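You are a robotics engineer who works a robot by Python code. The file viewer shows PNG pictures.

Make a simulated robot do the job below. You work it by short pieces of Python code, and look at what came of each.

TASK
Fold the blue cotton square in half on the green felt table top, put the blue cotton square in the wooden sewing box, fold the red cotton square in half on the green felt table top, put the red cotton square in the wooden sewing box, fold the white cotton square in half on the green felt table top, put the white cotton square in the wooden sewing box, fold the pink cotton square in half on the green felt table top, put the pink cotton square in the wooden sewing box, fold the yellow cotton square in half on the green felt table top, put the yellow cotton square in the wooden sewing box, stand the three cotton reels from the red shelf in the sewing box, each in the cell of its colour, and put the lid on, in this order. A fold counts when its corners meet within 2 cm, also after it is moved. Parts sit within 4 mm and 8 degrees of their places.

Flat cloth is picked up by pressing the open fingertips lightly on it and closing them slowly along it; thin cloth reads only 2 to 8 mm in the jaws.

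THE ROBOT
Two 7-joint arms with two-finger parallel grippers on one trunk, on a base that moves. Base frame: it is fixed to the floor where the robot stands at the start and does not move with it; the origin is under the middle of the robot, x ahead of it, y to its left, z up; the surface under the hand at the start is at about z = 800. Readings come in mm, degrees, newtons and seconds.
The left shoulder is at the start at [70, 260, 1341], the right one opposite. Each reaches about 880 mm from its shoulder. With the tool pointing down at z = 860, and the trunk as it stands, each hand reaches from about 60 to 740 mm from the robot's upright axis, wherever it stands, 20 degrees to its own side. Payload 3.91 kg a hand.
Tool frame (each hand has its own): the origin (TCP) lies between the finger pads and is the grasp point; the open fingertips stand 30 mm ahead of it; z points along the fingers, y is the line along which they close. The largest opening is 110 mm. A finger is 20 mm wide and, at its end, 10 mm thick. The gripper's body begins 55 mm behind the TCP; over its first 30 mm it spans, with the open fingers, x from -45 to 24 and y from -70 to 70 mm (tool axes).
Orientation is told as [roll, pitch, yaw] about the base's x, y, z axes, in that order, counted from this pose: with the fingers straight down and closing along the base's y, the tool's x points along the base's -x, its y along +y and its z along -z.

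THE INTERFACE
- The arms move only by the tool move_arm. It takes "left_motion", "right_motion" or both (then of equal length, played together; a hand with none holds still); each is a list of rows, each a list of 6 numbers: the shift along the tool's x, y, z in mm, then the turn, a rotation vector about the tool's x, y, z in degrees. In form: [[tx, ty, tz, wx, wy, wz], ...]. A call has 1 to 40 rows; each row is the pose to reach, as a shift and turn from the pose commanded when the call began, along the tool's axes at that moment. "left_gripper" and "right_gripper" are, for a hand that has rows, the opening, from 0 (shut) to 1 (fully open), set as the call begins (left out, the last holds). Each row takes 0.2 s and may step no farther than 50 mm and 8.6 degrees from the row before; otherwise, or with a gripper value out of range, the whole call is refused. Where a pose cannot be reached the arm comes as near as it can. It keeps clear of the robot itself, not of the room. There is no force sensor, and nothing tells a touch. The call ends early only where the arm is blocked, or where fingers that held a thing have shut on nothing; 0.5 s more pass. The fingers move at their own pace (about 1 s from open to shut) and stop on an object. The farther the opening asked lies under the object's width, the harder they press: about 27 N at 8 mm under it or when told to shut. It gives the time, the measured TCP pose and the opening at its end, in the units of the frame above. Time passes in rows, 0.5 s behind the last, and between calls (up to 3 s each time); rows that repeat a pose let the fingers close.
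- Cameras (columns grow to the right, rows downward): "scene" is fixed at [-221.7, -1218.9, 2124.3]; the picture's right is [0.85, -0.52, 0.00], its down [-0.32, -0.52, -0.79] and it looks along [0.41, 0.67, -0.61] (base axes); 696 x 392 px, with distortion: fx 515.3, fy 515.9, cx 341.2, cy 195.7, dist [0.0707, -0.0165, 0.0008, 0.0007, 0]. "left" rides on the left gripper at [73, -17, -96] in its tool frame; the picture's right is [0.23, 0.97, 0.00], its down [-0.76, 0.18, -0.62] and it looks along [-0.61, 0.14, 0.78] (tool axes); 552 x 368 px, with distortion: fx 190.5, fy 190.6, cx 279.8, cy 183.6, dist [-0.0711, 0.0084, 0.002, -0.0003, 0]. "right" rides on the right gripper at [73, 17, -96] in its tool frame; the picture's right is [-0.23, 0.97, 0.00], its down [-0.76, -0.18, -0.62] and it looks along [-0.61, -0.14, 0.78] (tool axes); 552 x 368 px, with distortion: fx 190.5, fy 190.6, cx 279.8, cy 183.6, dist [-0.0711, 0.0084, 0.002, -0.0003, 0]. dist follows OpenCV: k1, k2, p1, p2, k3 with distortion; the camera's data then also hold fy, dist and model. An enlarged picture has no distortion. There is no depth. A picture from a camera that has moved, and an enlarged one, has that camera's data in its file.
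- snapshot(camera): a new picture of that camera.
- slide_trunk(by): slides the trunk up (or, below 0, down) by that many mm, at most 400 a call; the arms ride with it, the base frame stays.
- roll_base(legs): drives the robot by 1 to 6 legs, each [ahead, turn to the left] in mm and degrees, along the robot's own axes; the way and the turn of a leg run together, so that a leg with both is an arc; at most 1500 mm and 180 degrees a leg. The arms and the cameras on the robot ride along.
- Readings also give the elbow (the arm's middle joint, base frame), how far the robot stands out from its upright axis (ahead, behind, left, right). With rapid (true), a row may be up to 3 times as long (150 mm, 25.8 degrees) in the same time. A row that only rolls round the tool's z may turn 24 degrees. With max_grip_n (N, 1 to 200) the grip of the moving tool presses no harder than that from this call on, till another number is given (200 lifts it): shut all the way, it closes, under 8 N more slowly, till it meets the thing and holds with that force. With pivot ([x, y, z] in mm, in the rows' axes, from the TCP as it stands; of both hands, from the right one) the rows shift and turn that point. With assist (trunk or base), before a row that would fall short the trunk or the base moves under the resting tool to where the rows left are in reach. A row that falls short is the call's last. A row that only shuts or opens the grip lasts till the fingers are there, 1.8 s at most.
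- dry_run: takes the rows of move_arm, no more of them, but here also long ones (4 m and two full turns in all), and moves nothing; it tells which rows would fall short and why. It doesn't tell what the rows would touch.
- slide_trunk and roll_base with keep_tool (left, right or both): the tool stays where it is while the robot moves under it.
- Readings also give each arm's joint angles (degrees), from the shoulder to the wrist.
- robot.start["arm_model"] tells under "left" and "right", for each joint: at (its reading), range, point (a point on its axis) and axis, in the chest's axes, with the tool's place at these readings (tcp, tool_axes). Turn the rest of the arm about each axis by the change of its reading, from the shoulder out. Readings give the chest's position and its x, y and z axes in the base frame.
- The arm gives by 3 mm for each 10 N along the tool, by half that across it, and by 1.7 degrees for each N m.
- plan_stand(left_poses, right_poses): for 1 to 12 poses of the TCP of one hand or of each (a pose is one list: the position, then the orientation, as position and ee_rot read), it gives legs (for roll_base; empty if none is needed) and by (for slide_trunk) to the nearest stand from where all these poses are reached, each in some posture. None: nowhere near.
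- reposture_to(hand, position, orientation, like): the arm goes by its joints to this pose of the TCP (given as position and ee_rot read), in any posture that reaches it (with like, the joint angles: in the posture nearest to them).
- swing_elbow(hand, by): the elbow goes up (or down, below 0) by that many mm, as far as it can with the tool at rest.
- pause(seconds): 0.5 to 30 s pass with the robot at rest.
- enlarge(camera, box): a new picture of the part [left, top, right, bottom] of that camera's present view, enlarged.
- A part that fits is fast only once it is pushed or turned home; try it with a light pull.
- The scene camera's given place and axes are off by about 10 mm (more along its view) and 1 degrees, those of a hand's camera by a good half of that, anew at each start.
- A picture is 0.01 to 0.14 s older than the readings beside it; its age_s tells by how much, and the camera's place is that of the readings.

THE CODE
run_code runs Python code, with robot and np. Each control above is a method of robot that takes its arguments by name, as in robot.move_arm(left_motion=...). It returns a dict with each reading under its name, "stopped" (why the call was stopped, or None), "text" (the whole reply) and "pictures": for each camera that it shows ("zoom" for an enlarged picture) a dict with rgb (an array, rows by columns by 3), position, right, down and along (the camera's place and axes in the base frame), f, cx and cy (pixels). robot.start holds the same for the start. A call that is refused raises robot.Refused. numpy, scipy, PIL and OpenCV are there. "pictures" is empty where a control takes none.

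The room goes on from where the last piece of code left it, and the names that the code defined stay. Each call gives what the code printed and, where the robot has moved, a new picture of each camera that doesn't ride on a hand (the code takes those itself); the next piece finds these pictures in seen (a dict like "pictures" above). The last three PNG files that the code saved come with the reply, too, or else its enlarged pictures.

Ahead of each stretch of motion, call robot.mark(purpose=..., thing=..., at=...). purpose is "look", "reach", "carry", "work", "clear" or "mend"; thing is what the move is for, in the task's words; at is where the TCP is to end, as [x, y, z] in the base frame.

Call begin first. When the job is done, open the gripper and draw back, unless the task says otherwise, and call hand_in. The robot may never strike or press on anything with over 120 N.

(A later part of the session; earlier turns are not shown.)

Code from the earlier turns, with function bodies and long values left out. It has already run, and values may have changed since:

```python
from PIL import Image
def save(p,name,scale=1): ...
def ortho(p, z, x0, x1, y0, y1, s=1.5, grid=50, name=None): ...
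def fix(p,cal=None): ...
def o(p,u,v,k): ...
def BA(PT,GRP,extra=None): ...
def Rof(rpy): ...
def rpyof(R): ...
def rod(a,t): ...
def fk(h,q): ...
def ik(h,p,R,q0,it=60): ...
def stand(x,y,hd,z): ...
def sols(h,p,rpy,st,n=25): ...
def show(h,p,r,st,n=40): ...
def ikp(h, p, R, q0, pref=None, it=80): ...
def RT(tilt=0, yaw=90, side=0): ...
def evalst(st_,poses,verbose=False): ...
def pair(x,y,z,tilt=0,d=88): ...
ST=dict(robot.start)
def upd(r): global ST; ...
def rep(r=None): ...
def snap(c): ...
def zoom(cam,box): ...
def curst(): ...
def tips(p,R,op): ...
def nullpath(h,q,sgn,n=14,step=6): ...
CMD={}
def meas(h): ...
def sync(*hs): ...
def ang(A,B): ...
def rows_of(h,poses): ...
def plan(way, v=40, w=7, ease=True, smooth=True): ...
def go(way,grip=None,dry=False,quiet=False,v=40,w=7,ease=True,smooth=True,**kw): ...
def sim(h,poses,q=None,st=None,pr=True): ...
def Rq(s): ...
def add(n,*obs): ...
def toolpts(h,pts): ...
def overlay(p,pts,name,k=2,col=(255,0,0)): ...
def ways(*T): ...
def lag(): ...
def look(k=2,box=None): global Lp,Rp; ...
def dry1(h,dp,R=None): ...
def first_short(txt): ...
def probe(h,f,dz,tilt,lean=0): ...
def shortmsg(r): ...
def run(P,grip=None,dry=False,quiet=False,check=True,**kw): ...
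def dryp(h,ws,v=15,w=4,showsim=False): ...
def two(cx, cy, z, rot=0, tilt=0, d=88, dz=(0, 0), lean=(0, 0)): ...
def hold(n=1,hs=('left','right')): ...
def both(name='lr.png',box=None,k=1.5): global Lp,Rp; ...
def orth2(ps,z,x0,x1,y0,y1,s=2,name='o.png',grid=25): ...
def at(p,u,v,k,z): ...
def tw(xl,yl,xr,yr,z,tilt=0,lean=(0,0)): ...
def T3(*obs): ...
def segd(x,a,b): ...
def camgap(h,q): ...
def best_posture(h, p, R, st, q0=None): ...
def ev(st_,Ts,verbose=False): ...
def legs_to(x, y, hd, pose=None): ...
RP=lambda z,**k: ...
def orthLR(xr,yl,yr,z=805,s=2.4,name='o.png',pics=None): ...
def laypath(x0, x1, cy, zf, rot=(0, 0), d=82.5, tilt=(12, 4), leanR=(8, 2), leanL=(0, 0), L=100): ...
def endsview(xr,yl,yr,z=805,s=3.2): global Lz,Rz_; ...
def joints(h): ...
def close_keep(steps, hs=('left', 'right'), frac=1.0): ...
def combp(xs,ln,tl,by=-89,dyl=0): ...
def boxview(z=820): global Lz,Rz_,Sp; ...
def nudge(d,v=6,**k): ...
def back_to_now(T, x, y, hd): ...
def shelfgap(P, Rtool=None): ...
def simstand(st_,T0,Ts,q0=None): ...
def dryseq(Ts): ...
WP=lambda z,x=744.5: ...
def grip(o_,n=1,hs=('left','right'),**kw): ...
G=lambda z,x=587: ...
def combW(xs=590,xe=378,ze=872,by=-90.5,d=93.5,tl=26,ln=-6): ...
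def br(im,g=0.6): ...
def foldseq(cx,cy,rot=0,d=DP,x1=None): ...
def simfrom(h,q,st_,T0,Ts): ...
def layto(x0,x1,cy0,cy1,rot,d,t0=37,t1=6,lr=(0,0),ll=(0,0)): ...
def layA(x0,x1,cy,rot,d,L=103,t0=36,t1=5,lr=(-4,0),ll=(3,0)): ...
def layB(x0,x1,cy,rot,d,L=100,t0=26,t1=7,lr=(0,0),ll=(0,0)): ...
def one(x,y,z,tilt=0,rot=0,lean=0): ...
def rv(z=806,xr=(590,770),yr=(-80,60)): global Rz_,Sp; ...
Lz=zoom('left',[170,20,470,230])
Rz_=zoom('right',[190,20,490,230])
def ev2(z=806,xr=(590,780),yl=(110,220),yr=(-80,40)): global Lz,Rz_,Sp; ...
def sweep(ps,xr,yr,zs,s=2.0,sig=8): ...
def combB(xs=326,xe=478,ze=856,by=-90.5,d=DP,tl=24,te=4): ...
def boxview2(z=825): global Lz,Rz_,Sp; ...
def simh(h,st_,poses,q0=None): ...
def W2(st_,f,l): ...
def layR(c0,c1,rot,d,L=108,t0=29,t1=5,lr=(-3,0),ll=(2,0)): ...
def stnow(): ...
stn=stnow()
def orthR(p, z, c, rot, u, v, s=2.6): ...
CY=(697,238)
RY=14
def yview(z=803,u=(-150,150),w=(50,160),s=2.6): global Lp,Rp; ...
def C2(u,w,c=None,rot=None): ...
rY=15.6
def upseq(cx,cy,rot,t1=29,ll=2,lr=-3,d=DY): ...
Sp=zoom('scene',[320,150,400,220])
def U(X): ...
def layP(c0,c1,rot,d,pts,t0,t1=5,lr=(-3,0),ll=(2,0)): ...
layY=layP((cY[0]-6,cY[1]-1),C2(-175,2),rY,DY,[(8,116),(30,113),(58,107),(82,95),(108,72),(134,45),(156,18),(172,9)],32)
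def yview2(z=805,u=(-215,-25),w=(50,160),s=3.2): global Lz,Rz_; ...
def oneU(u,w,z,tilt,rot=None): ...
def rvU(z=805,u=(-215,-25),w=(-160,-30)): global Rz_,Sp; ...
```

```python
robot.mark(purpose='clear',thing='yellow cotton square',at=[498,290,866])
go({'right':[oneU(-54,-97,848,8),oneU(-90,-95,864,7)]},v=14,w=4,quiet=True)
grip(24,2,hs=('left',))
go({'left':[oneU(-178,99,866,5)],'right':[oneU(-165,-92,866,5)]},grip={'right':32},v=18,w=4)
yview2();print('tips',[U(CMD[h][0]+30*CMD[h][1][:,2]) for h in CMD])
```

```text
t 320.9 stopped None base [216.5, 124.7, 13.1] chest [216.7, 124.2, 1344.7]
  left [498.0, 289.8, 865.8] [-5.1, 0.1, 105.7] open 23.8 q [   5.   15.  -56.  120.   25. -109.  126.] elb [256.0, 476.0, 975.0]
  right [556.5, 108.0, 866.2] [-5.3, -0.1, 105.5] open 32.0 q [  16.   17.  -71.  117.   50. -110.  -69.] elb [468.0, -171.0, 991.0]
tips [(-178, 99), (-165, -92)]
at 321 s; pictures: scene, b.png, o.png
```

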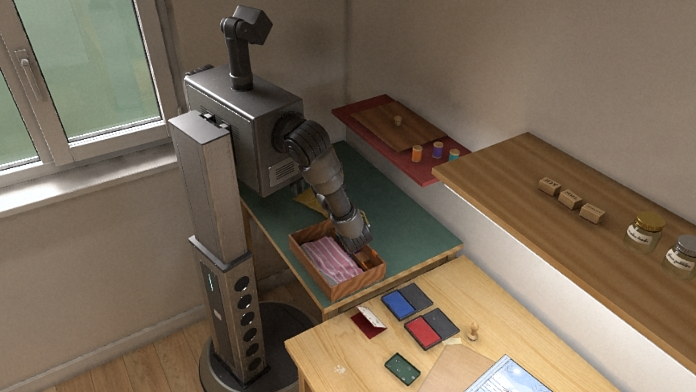

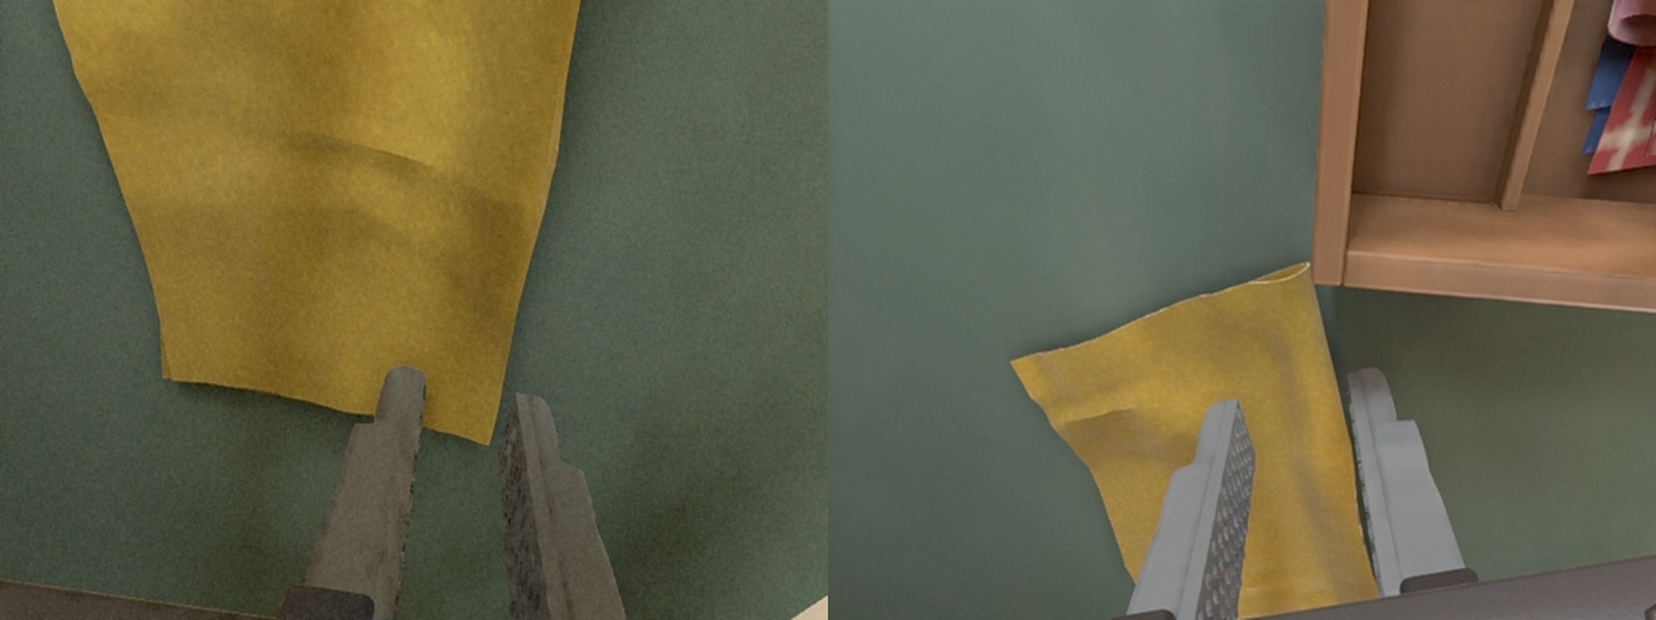

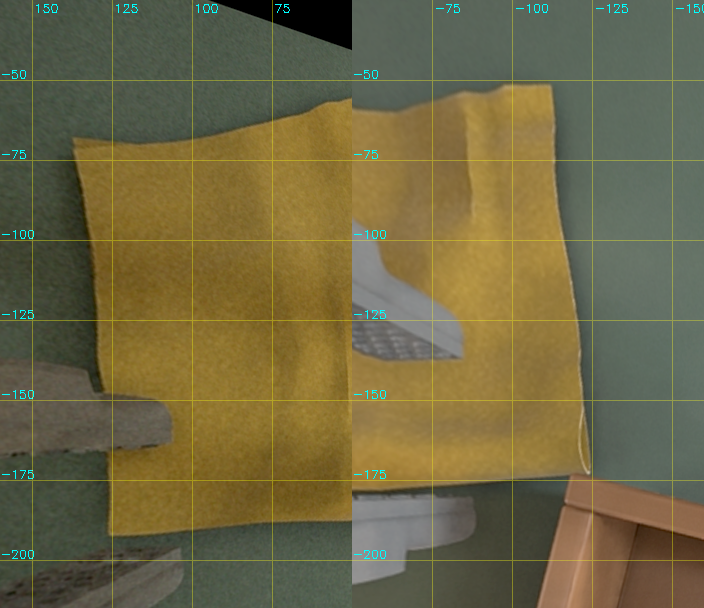

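```python
robot.mark(purpose='reach',thing='yellow cotton square',at=[496,287,829])
DY=96;rG=18.8;cG=C2(-175,1)
Tg=[two(*cG,850,rG,2,DY),two(*cG,829.2,rG,0,DY)]
for h in ('left','right'): print(simfrom(h,ST[h+'_joint angles'],stn,CMD,Tg))
go(ways(*Tg),grip={'left':28,'right':28},v=10,w=4);print(lag())
yview2()
```

```text
{'ok': True, 'j2': 10, 'j5': (24, 28), 'j6': -109, 'j7': 125, 'cam': 154, 'shelf': 161, 'ymax': [475, 311, 287], 'ez': 968, 'qe': array([   1.,   11.,  -51.,  112.,   29., -107.,  119.])}
{'ok': True, 'j2': 12, 'j5': (49, 53), 'j6': -110, 'j7': 85, 'cam': 90, 'shelf': 110, 'ymax': [-150, 76, 105], 'ez': 977, 'qe': array([  10.,   13.,  -63.,  108.,   53., -109.,  -85.])}
t 322.3 stopped None base [216.5, 124.7, 13.1] chest [215.3, 124.1, 1345.0]
  left [495.5, 287.1, 831.4] [-0.4, 0.0, 108.8] open 28.1 q [   1.   11.  -51.  113.   28. -106.  120.] elb [243.0, 448.0, 970.0]
  right [557.3, 105.4, 831.3] [-0.1, 0.0, 108.7] open 27.7 q [  10.   13.  -62.  108.   52. -109.  -85.] elb [433.0, -151.0, 978.0]
{'left': [-0.5, -0.4, 2.2, 28.1], 'right': [-0.6, -0.4, 2.1, 27.7]}
at 322 s; pictures: scene, b.png, o.png
```

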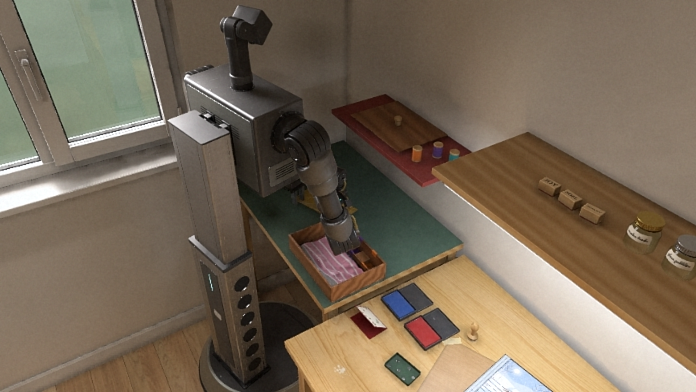

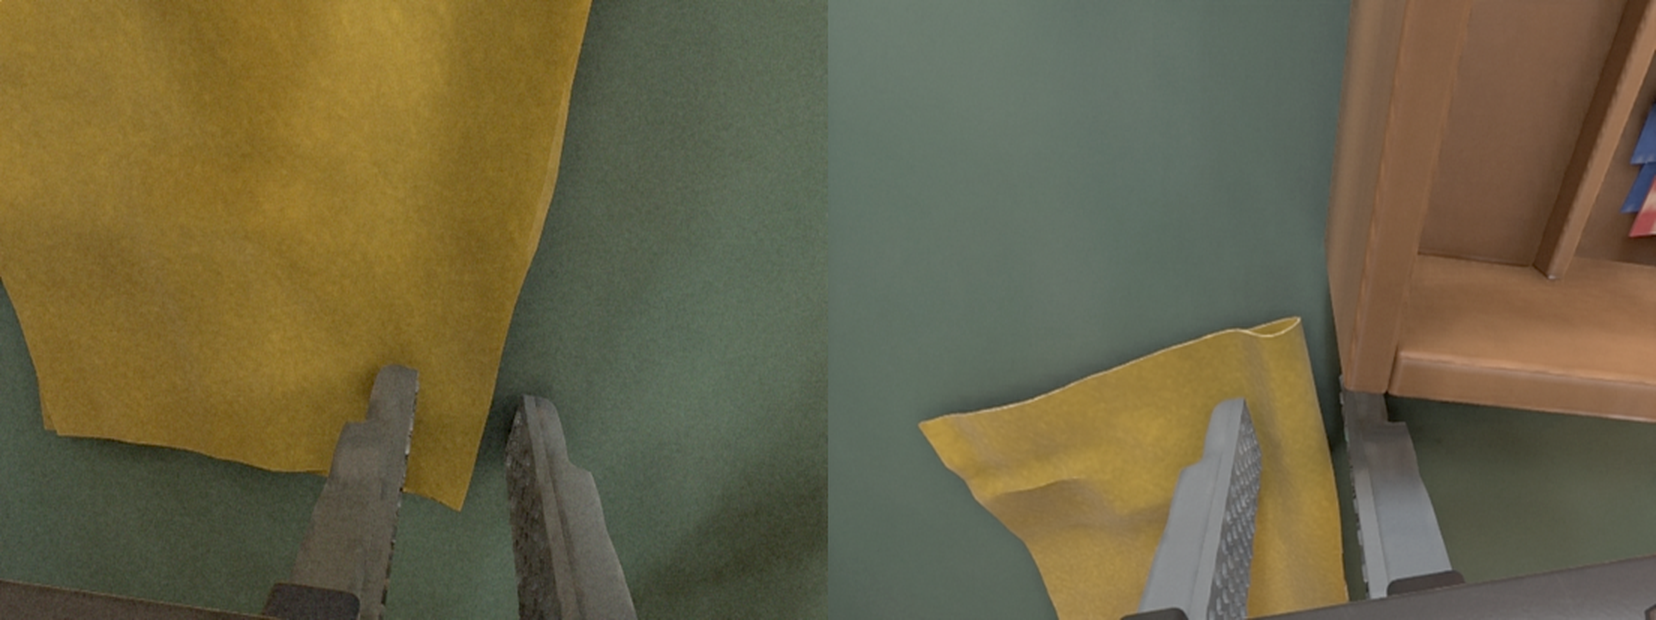

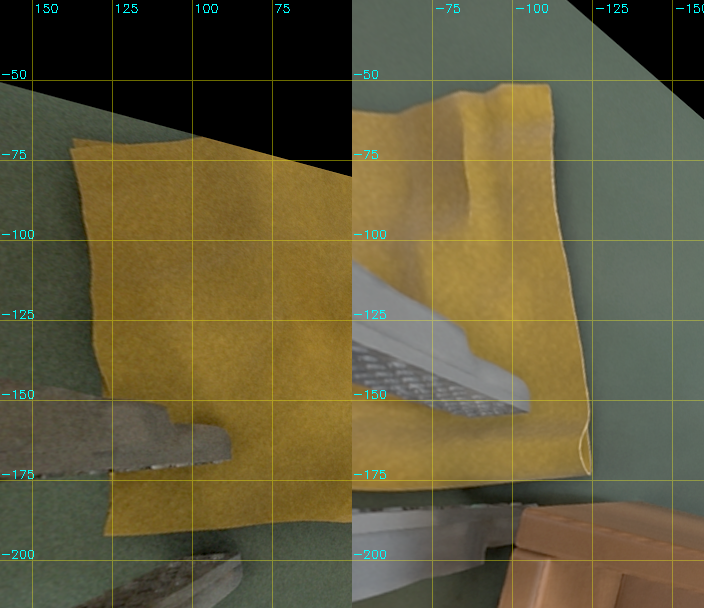

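```python
try:
    close_keep((22,17,12),frac=0.9)
except RuntimeError as e: print(e)
print(lag());yview2()
```

```text
{'left': [-1.5, -0.6, 2.3, 10.5], 'right': [-2.2, -0.9, 2.3, 12.1]}
at 325 s; pictures: scene, b.png, o.png
```

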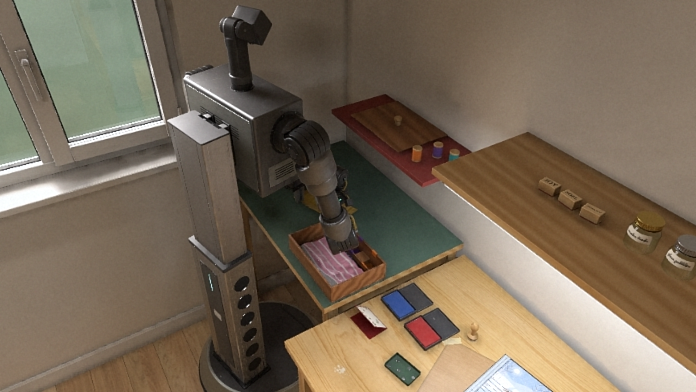

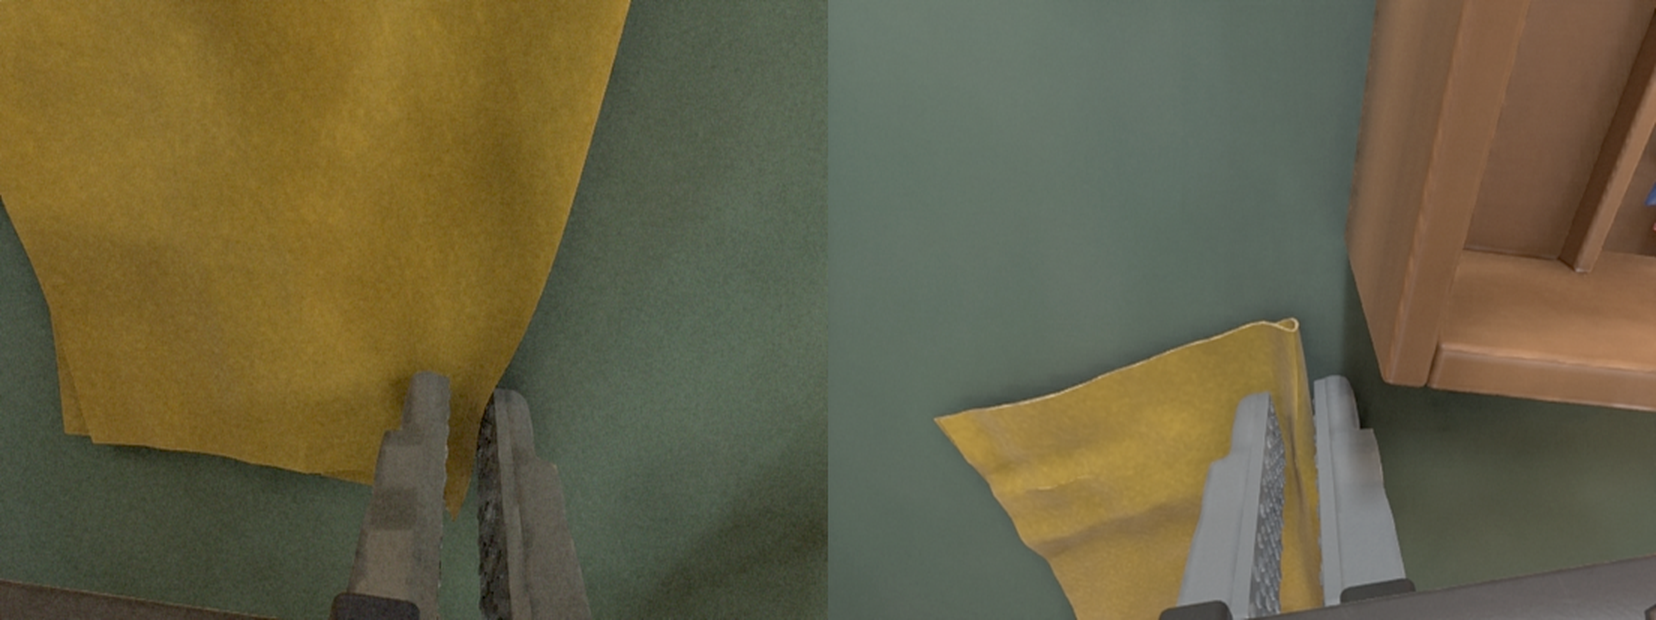

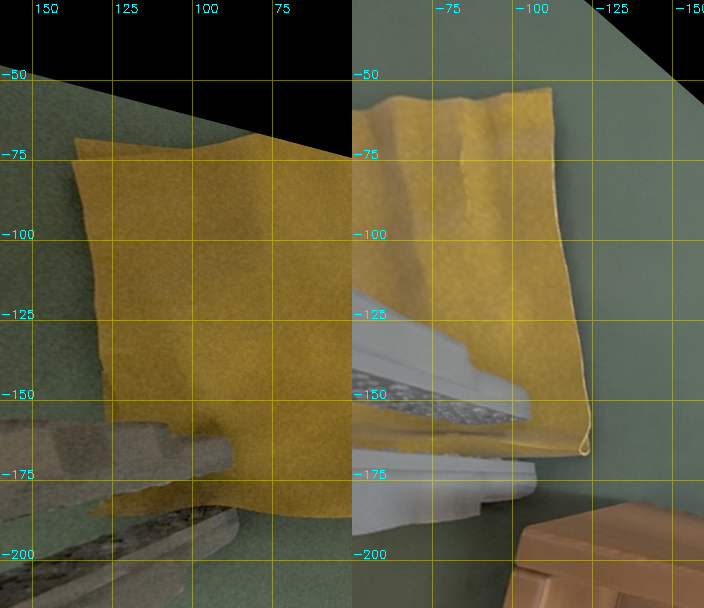

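```python
close_keep((0,),frac={'left':1.2,'right':0.9});print(lag());yview2()
tipc=sum(CMD[h][0]+30*CMD[h][1][:,2] for h in CMD)/2;print(tipc,U(tipc))
```

```text
{'left': [-1.8, -1.0, 2.4, 2.3], 'right': [-1.5, 0.1, 2.2, 2.7]}
[537.8 200.3 799.2] (-164, 2)
at 326 s; pictures: scene, b.png, o.png
```

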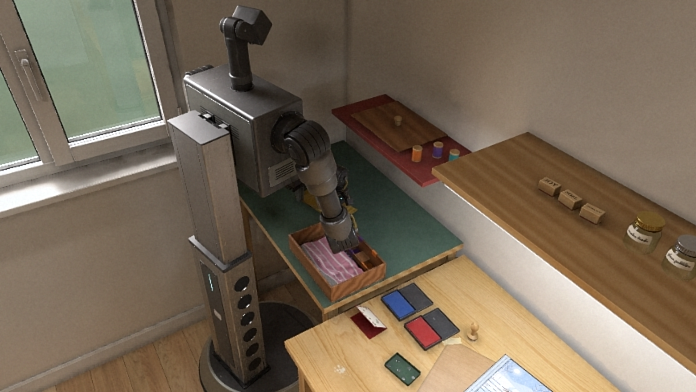

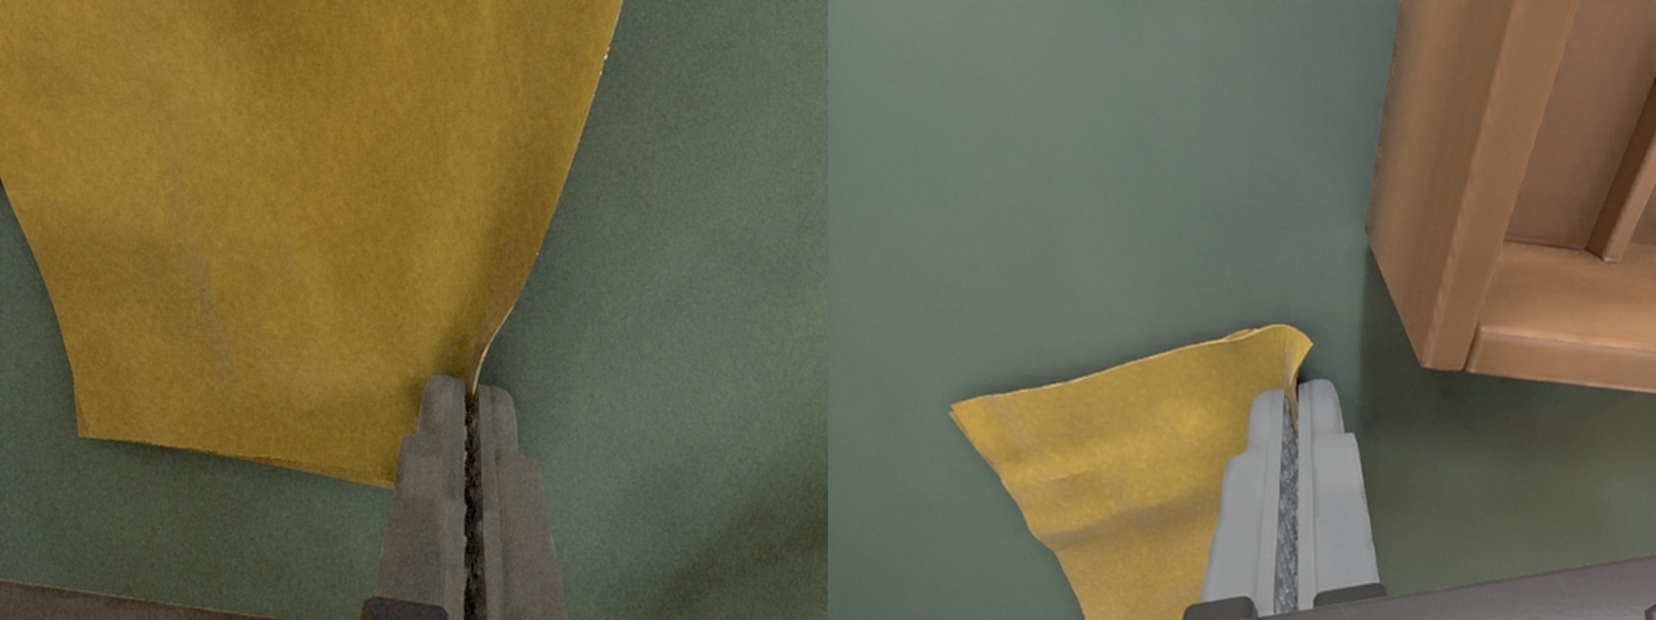

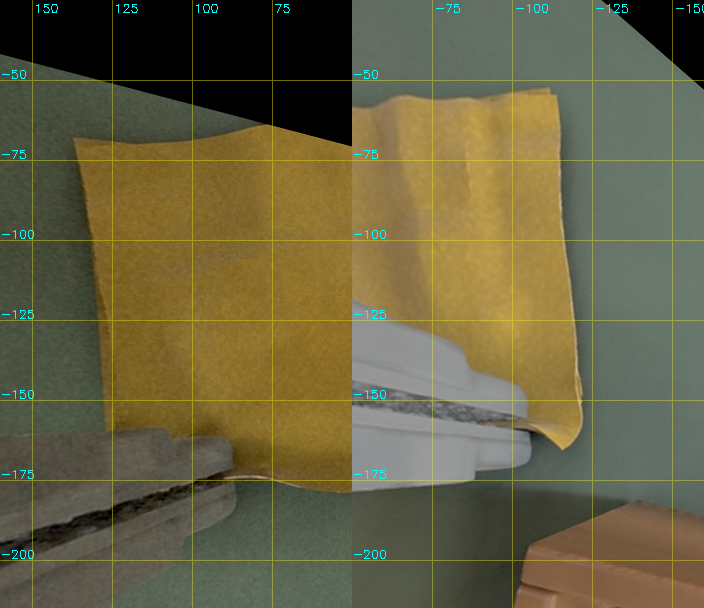

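```python
robot.mark(purpose='carry',thing='yellow cotton square',at=[380,5,872])
upZ=[two(*C2(-158,2),855,18,6,DY),two(*C2(-122,2),902,17,16,DY,lean=(1,-1)),two(*C2(-65,0),938,15,24,DY,lean=(2,-3))]
for h in ('left','right'): print(simfrom(h,ST[h+'_joint angles'],stn,CMD,upZ))
run(plan(ways(*upZ),20,5),dry=True)
def combY(xs=588,xe=379,ze=873,by=-92,d=DY,tl=26,ln=-4):
    return [two(xs,by,1016,0,tl,d,lean=(0,ln)),two(xs-6,by,994,0,tl-2,d,lean=(0,ln)),two(522,by,975,0,18,d,lean=(0,ln*.7)),two(472,by,950,0,13,d,lean=(0,ln*.4)),two(430,by,920,0,8,d),two(399,by,893,0,4,d),two(xe,by,ze,0,1,d)]
qL=simfrom('left',ST['left_joint angles'],stn,CMD,upZ)['qe'];qR=simfrom('right',ST['right_joint angles'],stn,CMD,upZ)['qe']
for st_ in [(130,133,-22,1424),(110,133,-22,1424),(110,130,-20,1424),(90,130,-20,1424)]:
    c,Rs=stand(*stn);c2,R2=stand(*st_);T0={h:(c2+R2@Rs.T@(upZ[-1][h][0]-c),R2@Rs.T@upZ[-1][h][1]) for h in CMD}
    print(st_,[T0[h][0].round(0) for h in T0])
    for h,q in (('left',qL),('right',qR)): print('  ',simfrom(h,q,st_,T0,combY()))
```

```text
{'ok': True, 'j2': 9, 'j5': (17, 28), 'j6': -108, 'j7': 139, 'cam': 153, 'shelf': 103, 'ymax': [517, 330, 291], 'ez': 968, 'qe': array([  22.,   18.,  -63.,  121.,   17., -107.,  139.])}
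{'ok': True, 'j2': 11, 'j5': (40, 51), 'j6': -108, 'j7': 86, 'cam': 83, 'shelf': 60, 'ymax': [-142, 81, 117], 'ez': 977, 'qe': array([  32.,   21.,  -79.,  120.,   40., -107.,  -52.])}
DRY: every row is in reach
(130, 133, -22, 1424) [array([ 549.,   66., 1015.]), array([ 484., -112., 1015.])]
   {'ok': True, 'j2': 0, 'j5': (16, 23), 'j6': -109, 'j7': 160, 'cam': 161, 'shelf': 111, 'ymax': [377, 152, 86], 'ez': 1048, 'qe': array([  5.,   0., -64.,  96.,  23., -99., 153.])}
   {'ok': True, 'j2': 2, 'j5': (40, 49), 'j6': -107, 'j7': 126, 'cam': 83, 'shelf': 112, 'ymax': [-181, -104, -75], 'ez': 1048, 'qe': array([  -3.,   11.,  -33.,  106.,   49., -100., -127.])}
(110, 133, -22, 1424) [array([ 529.,   66., 1015.]), array([ 464., -112., 1015.])]
   {'ok': True, 'j2': 0, 'j5': (17, 23), 'j6': -108, 'j7': 156, 'cam': 161, 'shelf': 111, 'ymax': [377, 152, 86], 'ez': 1048, 'qe': array([  5.,  -0., -61.,  95.,  24., -99., 149.])}
   {'ok': True, 'j2': 0, 'j5': (40, 47), 'j6': -107, 'j7': 125, 'cam': 83, 'shelf': 111, 'ymax': [-167, -104, -75], 'ez': 1047, 'qe': array([  -1.,    9.,  -31.,  103.,   46., -100., -126.])}
(110, 130, -20, 1424) [array([ 531.,   78., 1015.]), array([ 472., -102., 1015.])]
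   {'ok': True, 'j2': -1, 'j5': (17, 23), 'j6': -107, 'j7': 155, 'cam': 161, 'shelf': 113, 'ymax': [386, 160, 95], 'ez': 1049, 'qe': array([  5.,  -1., -61.,  94.,  23., -98., 149.])}
   {'ok': True, 'j2': 1, 'j5': (40, 48), 'j6': -107, 'j7': 125, 'cam': 83, 'shelf': 111, 'ymax': [-177, -99, -68], 'ez': 1048, 'qe': array([  -2.,   10.,  -31.,  104.,   48., -100., -126.])}
(90, 130, -20, 1424) [array([ 511.,   78., 1015.]), array([ 452., -102., 1015.])]
   {'ok': True, 'j2': -1, 'j5': (17, 23), 'j6': -107, 'j7': 151, 'cam': 161, 'shelf': 112, 'ymax': [386, 160, 95], 'ez': 1050, 'qe': array([  6.,  -2., -58.,  93.,  23., -98., 145.])}
   {'ok': True, 'j2': 0, 'j5': (40, 47), 'j6': -107, 'j7': 124, 'cam': 83, 'shelf': 112, 'ymax': [-169, -99, -68], 'ez': 1047, 'qe': array([   0.,    8.,  -29.,  102.,   45., -100., -125.])}
at 326 s; pictures: scene
```

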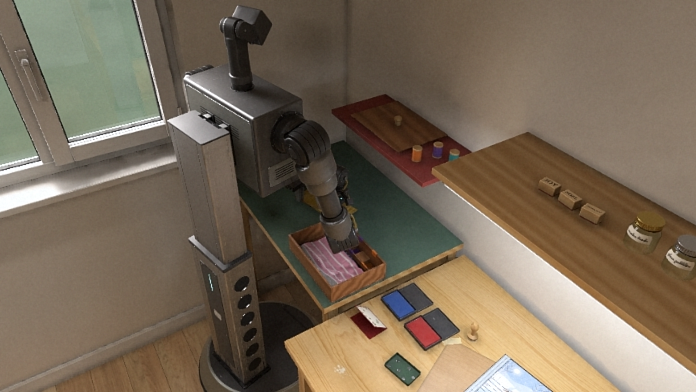

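```python
go(ways(*upZ),v=18,w=5)
assert min(ST['left_opening'],ST['right_opening'])>1.2
r=upd(robot.slide_trunk(by=80));print(r['stopped'])
both('a.png',[150,20,420,200])
r=upd(robot.roll_base(legs=[[-88,-35]]));print(r['stopped']);rep();sync();stn=stnow()
both('b.png')
print(dryseq(combY()))
```

```text
t 327.9 stopped None base [216.5, 124.7, 13.1] chest [216.8, 124.3, 1343.7]
  left [598.0, 310.6, 935.9] [-24.0, -2.1, 105.7] open 2.0 q [  22.   18.  -62.  121.   16. -108.  140.] elb [351.0, 516.0, 1007.0]
  right [646.3, 127.5, 935.8] [-23.9, 2.6, 104.0] open 2.0 q [  32.   20.  -79.  120.   41. -107.  -53.] elb [559.0, -171.0, 1037.0]
None
None
t 332.2 stopped None base [130.8, 130.6, -22.6] chest [133.2, 131.3, 1423.9]
  left [551.0, 61.3, 1015.0] [-23.9, -2.0, 70.3] open 2.0 q [  22.   18.  -62.  121.   16. -107.  140.] elb [468.0, 373.0, 1087.0]
  right [485.0, -115.6, 1015.1] [-24.1, 3.0, 68.0] open 2.0 q [  33.   20.  -80.  120.   42. -108.  -52.] elb [243.0, -310.0, 1120.0]
DRY every row is in reach
left ymax elb,j5,j6 [360. 134.  67.] elb zmin 1047.0 shelf gap 112 j5 16.0 22.0 end q [  5.   1. -64.  97.  22. -99. 154.]
right ymax elb,j5,j6 [-183. -112.  -94.] elb zmin 1049.0 shelf gap 111 j5 44.0 50.0 end q [  -2.   11.  -34.  106.   50. -100. -127.]
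True
at 333 s; pictures: scene, a.png, b.png
```

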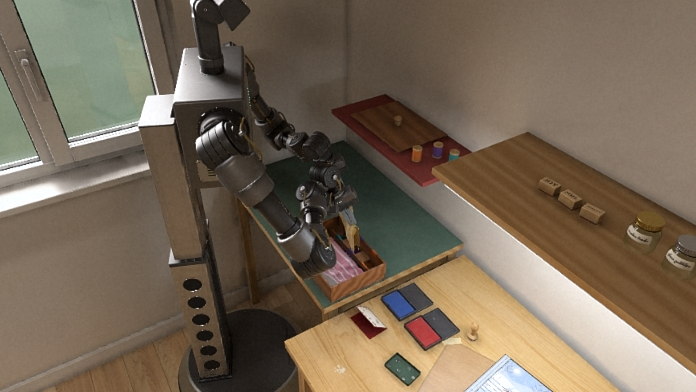

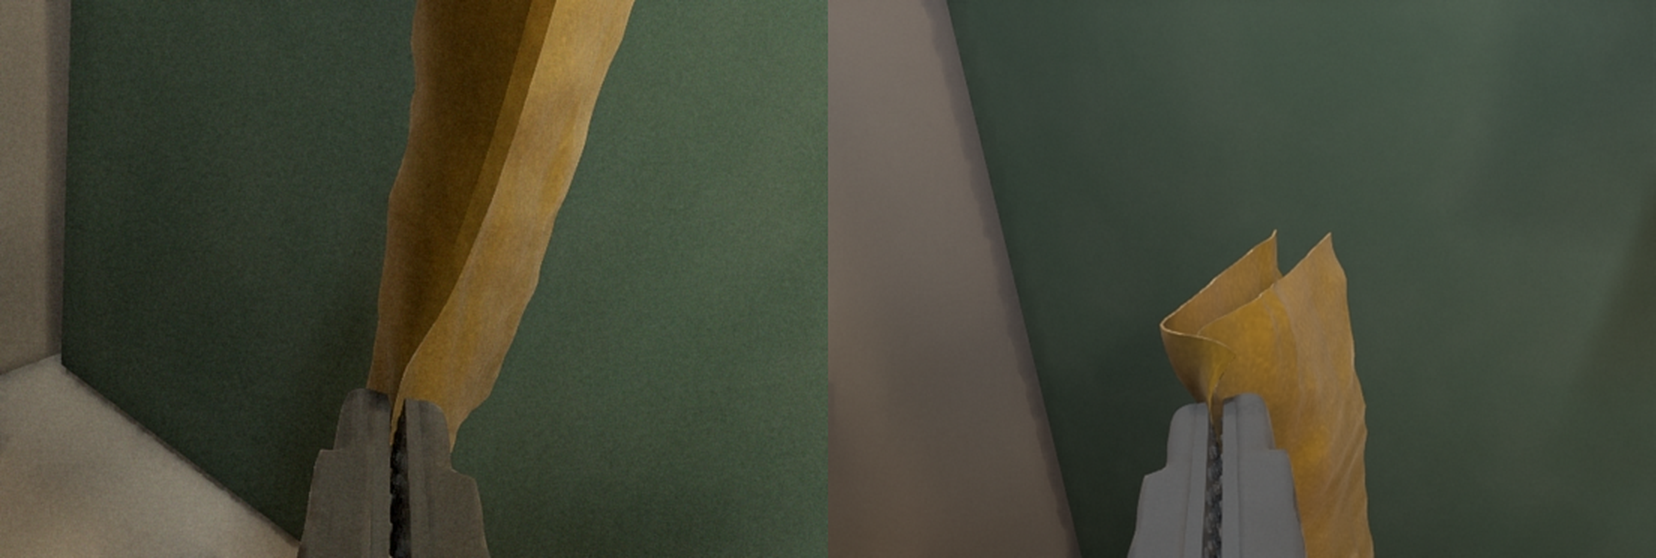

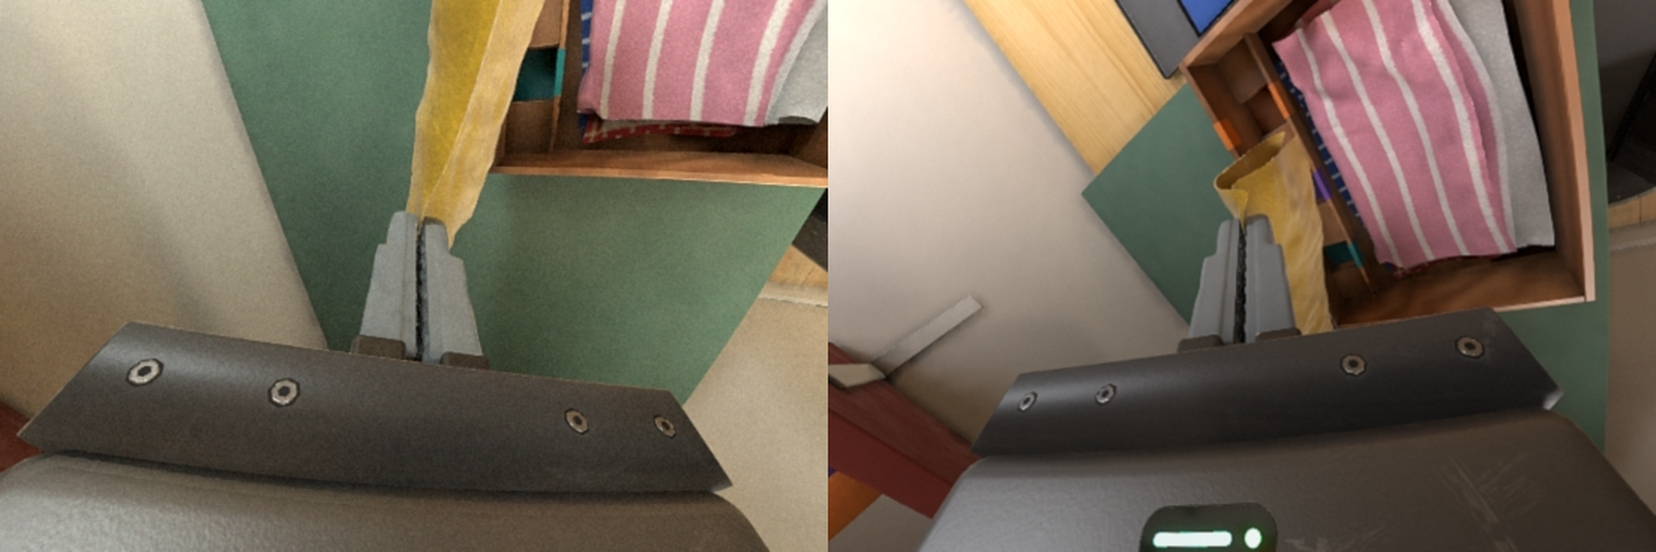

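```python
C=combY(by=-90.5)
go(ways(*C),v=21,w=5)
def boxview3(z=830):
    global Lz,Rz_,Sp
    Lz=zoom('left',[100,20,400,230]);Rz_=zoom('right',[100,20,400,230])
    Image.fromarray(np.hstack([br(Lz['rgb'],.75),br(Rz_['rgb'],.75)])).resize((1656,580),Image.LANCZOS).save('b.png')
    orthLR((335,525),(-70,65),(-245,-110),z,3.2,pics=[(Lz,Rz_)]);Sp=zoom('scene',[280,205,400,305]);save(Sp,'a.png',1.5)
boxview3()
```

```text
t 338.1 stopped None base [130.8, 130.6, -22.6] chest [131.8, 130.8, 1424.1]
  left [377.5, 5.3, 872.8] [-1.0, -0.2, 90.0] open 2.0 q [  5.   1. -65.  97.  24. -99. 154.] elb [329.0, 307.0, 1048.0]
  right [377.4, -187.0, 873.5] [-1.0, -0.1, 89.9] open 2.0 q [  -3.   10.  -32.  106.   45. -100. -124.] elb [81.0, -185.0, 1048.0]
at 338 s; pictures: scene, b.png, o.png, a.png
```

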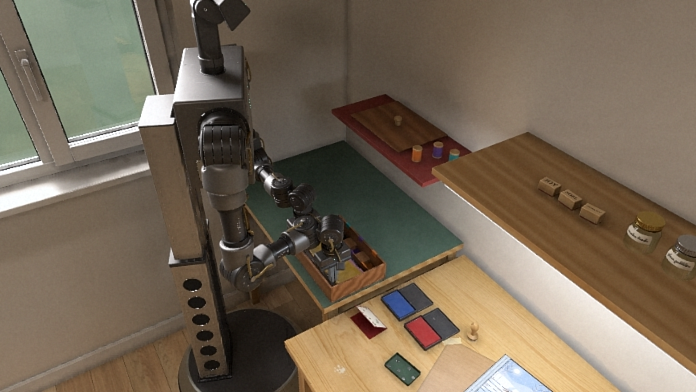

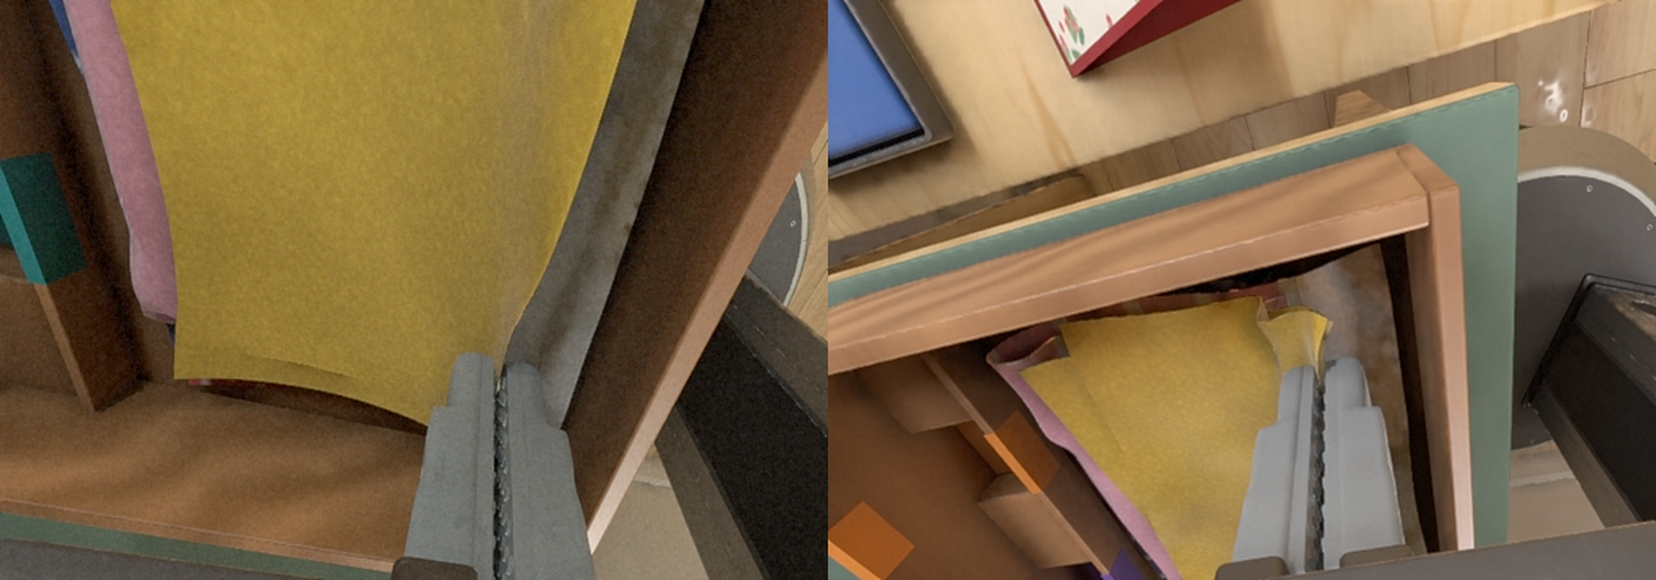

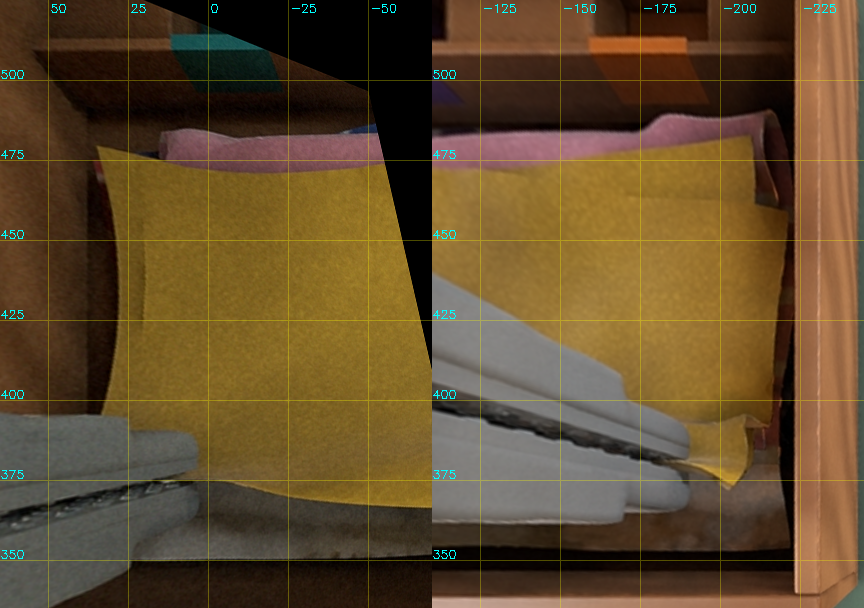

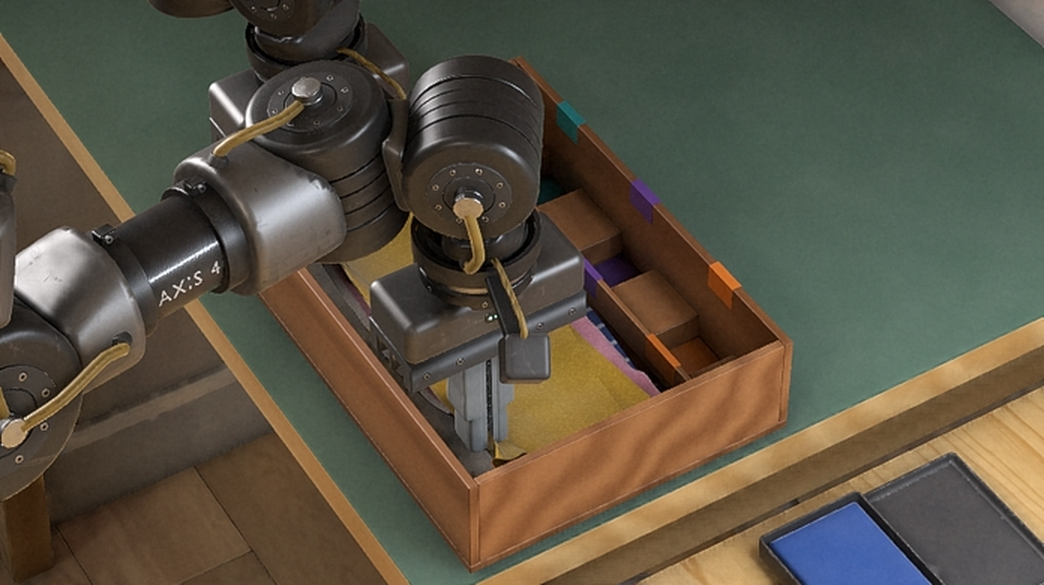

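```python
robot.mark(purpose='mend',thing='yellow cotton square',at=[458,-186,850])
grip(22,2,hs=('right',))
go({'right':[one(380,-187,892,2),one(405,-191,898,3)]},v=14,w=4,quiet=True)
go({'right':[one(437,-196,878,1)]},grip={'right':12},v=14,w=4)
def rbox(z=828,xr=(345,520),yr=(-240,-130)):
    global Rz_,Sp,Lz
    Rz_=zoom('right',[170,50,410,210]);Lz=zoom('left',[100,20,400,230])
    Image.fromarray(np.hstack([br(ortho(fix(Lz),z,*xr,-40,60,3.6,25),.7),br(ortho(fix(Rz_),z,*xr,*yr,3.6,25),.7)])).save('o.png')
    Image.fromarray(br(Rz_['rgb'],.7)).resize((828,558),Image.LANCZOS).save('b.png');Sp=zoom('scene',[320,245,380,295]);save(Sp,'a.png',1.3)
rbox()
```

```text
t 342.0 stopped None base [130.8, 130.6, -22.6] chest [132.0, 130.9, 1423.8]
  left [377.9, 5.5, 872.9] [-1.1, -0.2, 90.0] open 2.0 q [  5.   1. -65.  97.  24. -99. 154.] elb [330.0, 307.0, 1047.0]
  right [436.3, -196.3, 877.8] [-0.9, -0.2, 90.2] open 12.1 q [   4.    6.  -30.   97.   44. -101. -127.] elb [140.0, -179.0, 1049.0]
at 342 s; pictures: scene, o.png, b.png, a.png
```

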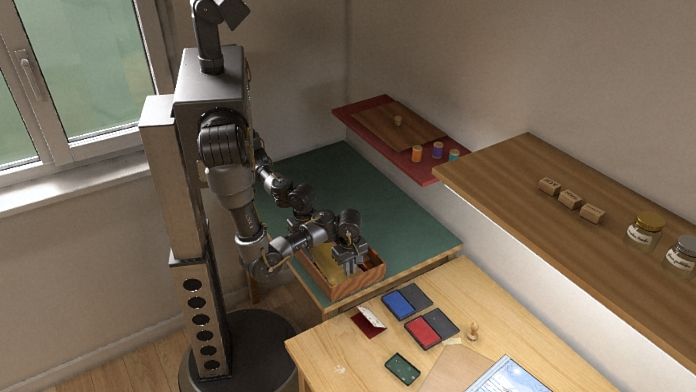

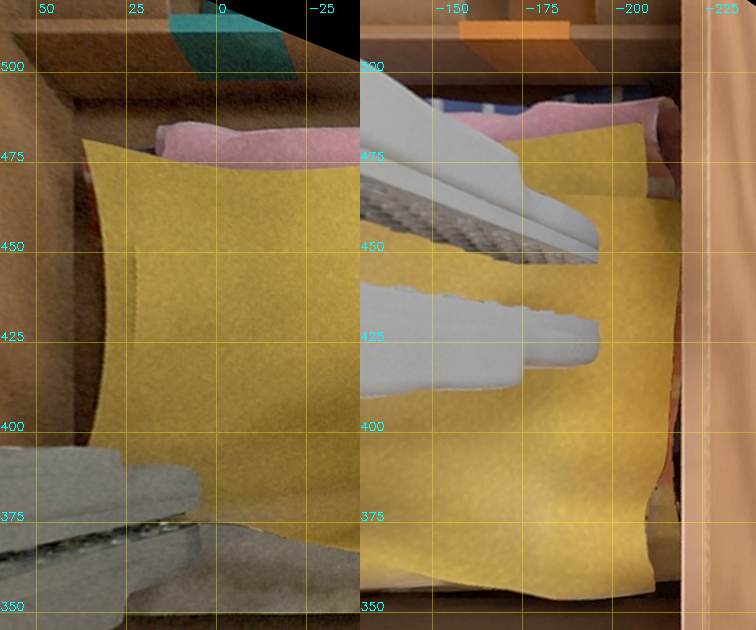

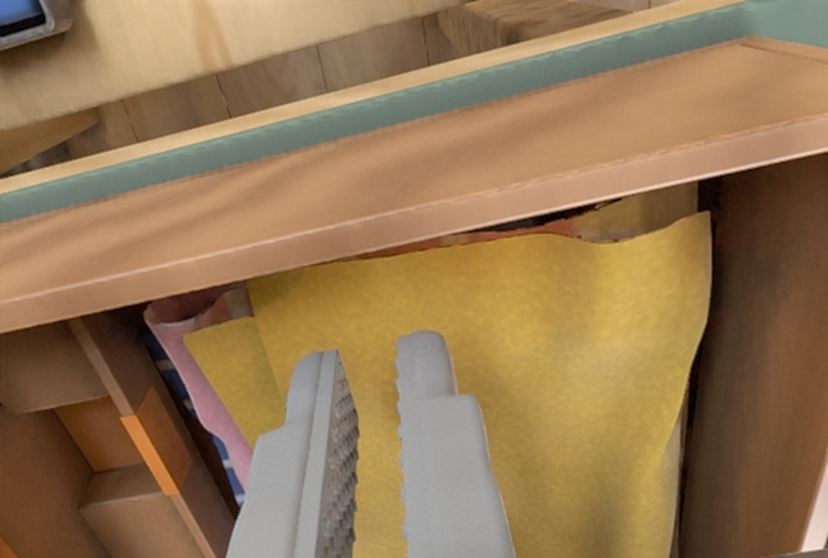

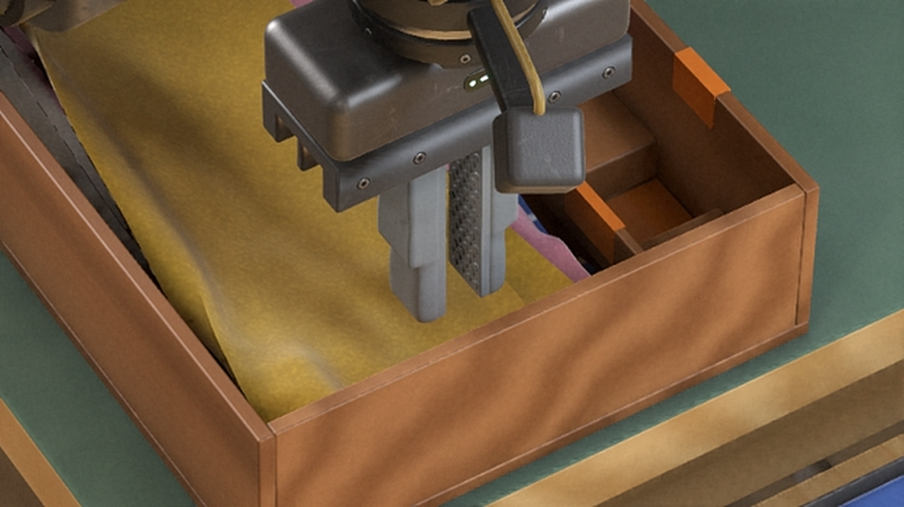

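```python
go({'right':[one(437,-199,843,0)]},v=10,w=4,quiet=True);print(lag())
rbox();im0=np.array(Image.open('o.png'))[:,360:]
go({'right':[one(447,-194.5,843,0)]},v=5,w=4,quiet=True);print(lag())
rbox();Image.fromarray(np.hstack([im0,np.array(Image.open('o.png'))[:,360:]])).save('o.png')
```

```text
{'left': [-0.8, 0.0, 0.0, 2.0], 'right': [-1.0, 0.3, 0.3, 12.1]}
{'left': [-0.8, 0.0, 0.0, 2.0], 'right': [-0.7, -0.7, 0.7, 12.1]}
at 345 s; pictures: scene, b.png, a.png, o.png
```

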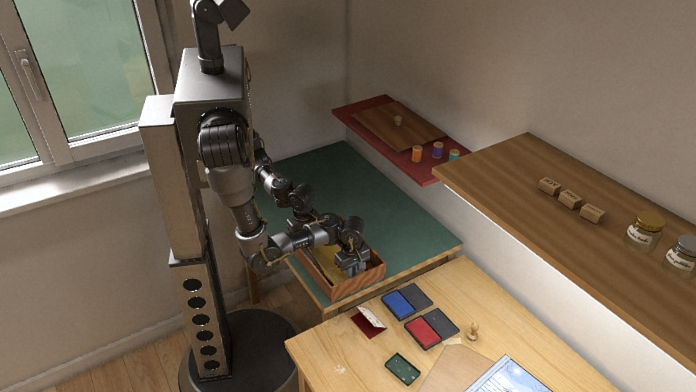

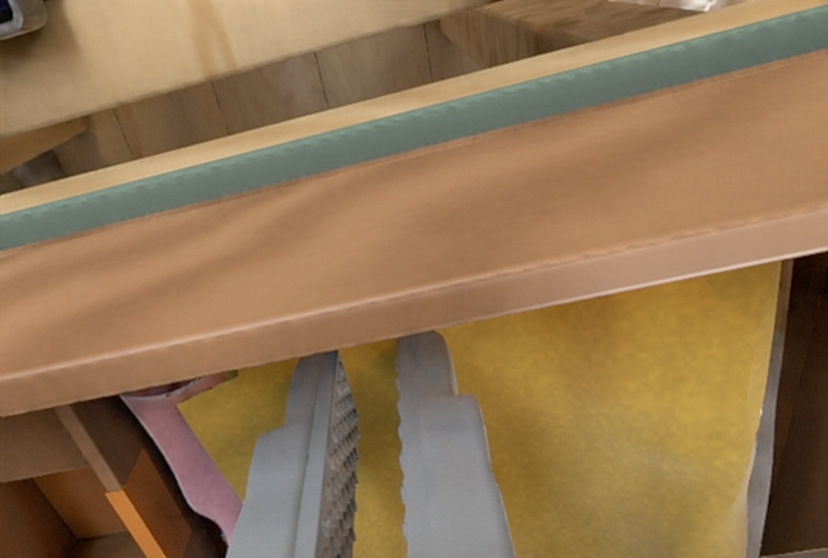

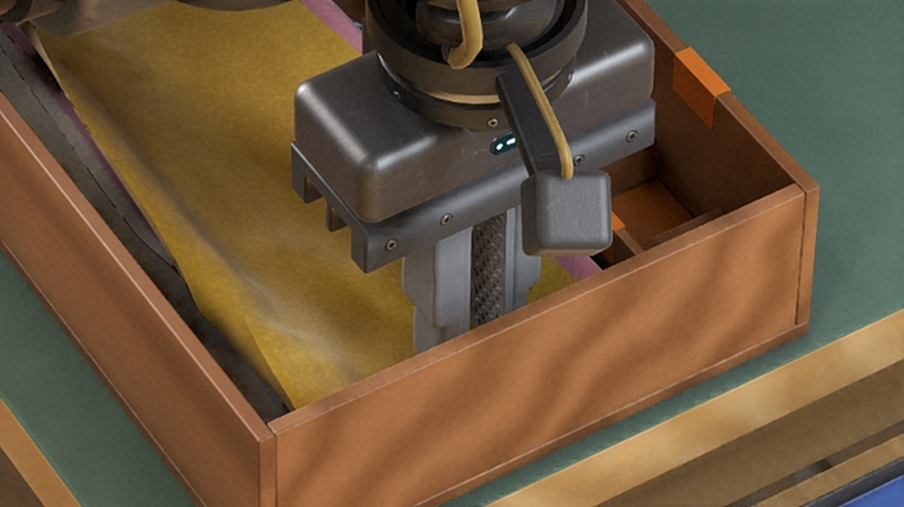

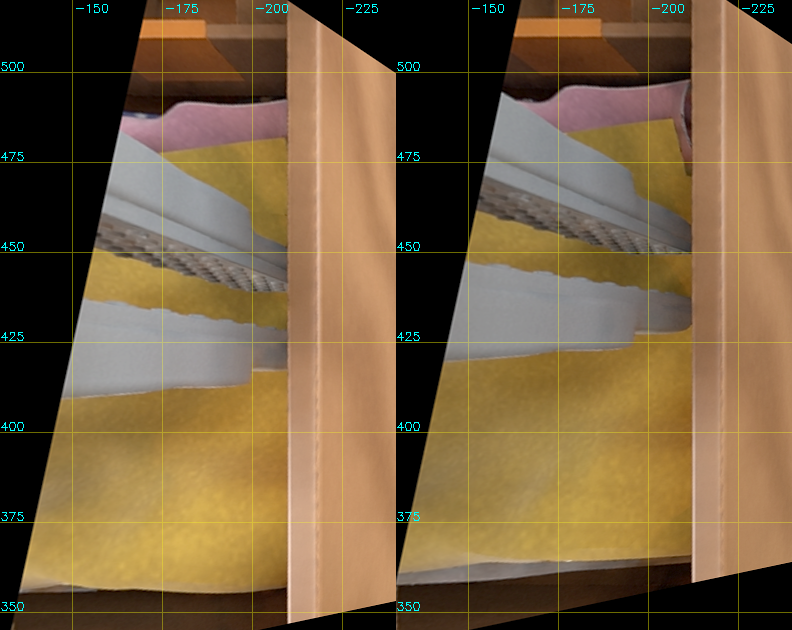

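```python
go({'right':[one(447,-194.5,865,0),one(452,-178,892,2)]},v=12,w=4)
rbox()
```

```text
t 347.1 stopped None base [130.8, 130.6, -22.6] chest [131.8, 130.9, 1423.5]
  left [377.8, 5.5, 873.0] [-1.1, -0.2, 90.0] open 2.0 q [  5.   1. -65.  97.  24. -99. 154.] elb [330.0, 307.0, 1047.0]
  right [450.3, -178.2, 892.2] [-1.9, 0.2, 90.1] open 12.1 q [   7.    7.  -35.   98.   46. -102. -123.] elb [153.0, -188.0, 1052.0]
at 347 s; pictures: scene, o.png, b.png, a.png
```

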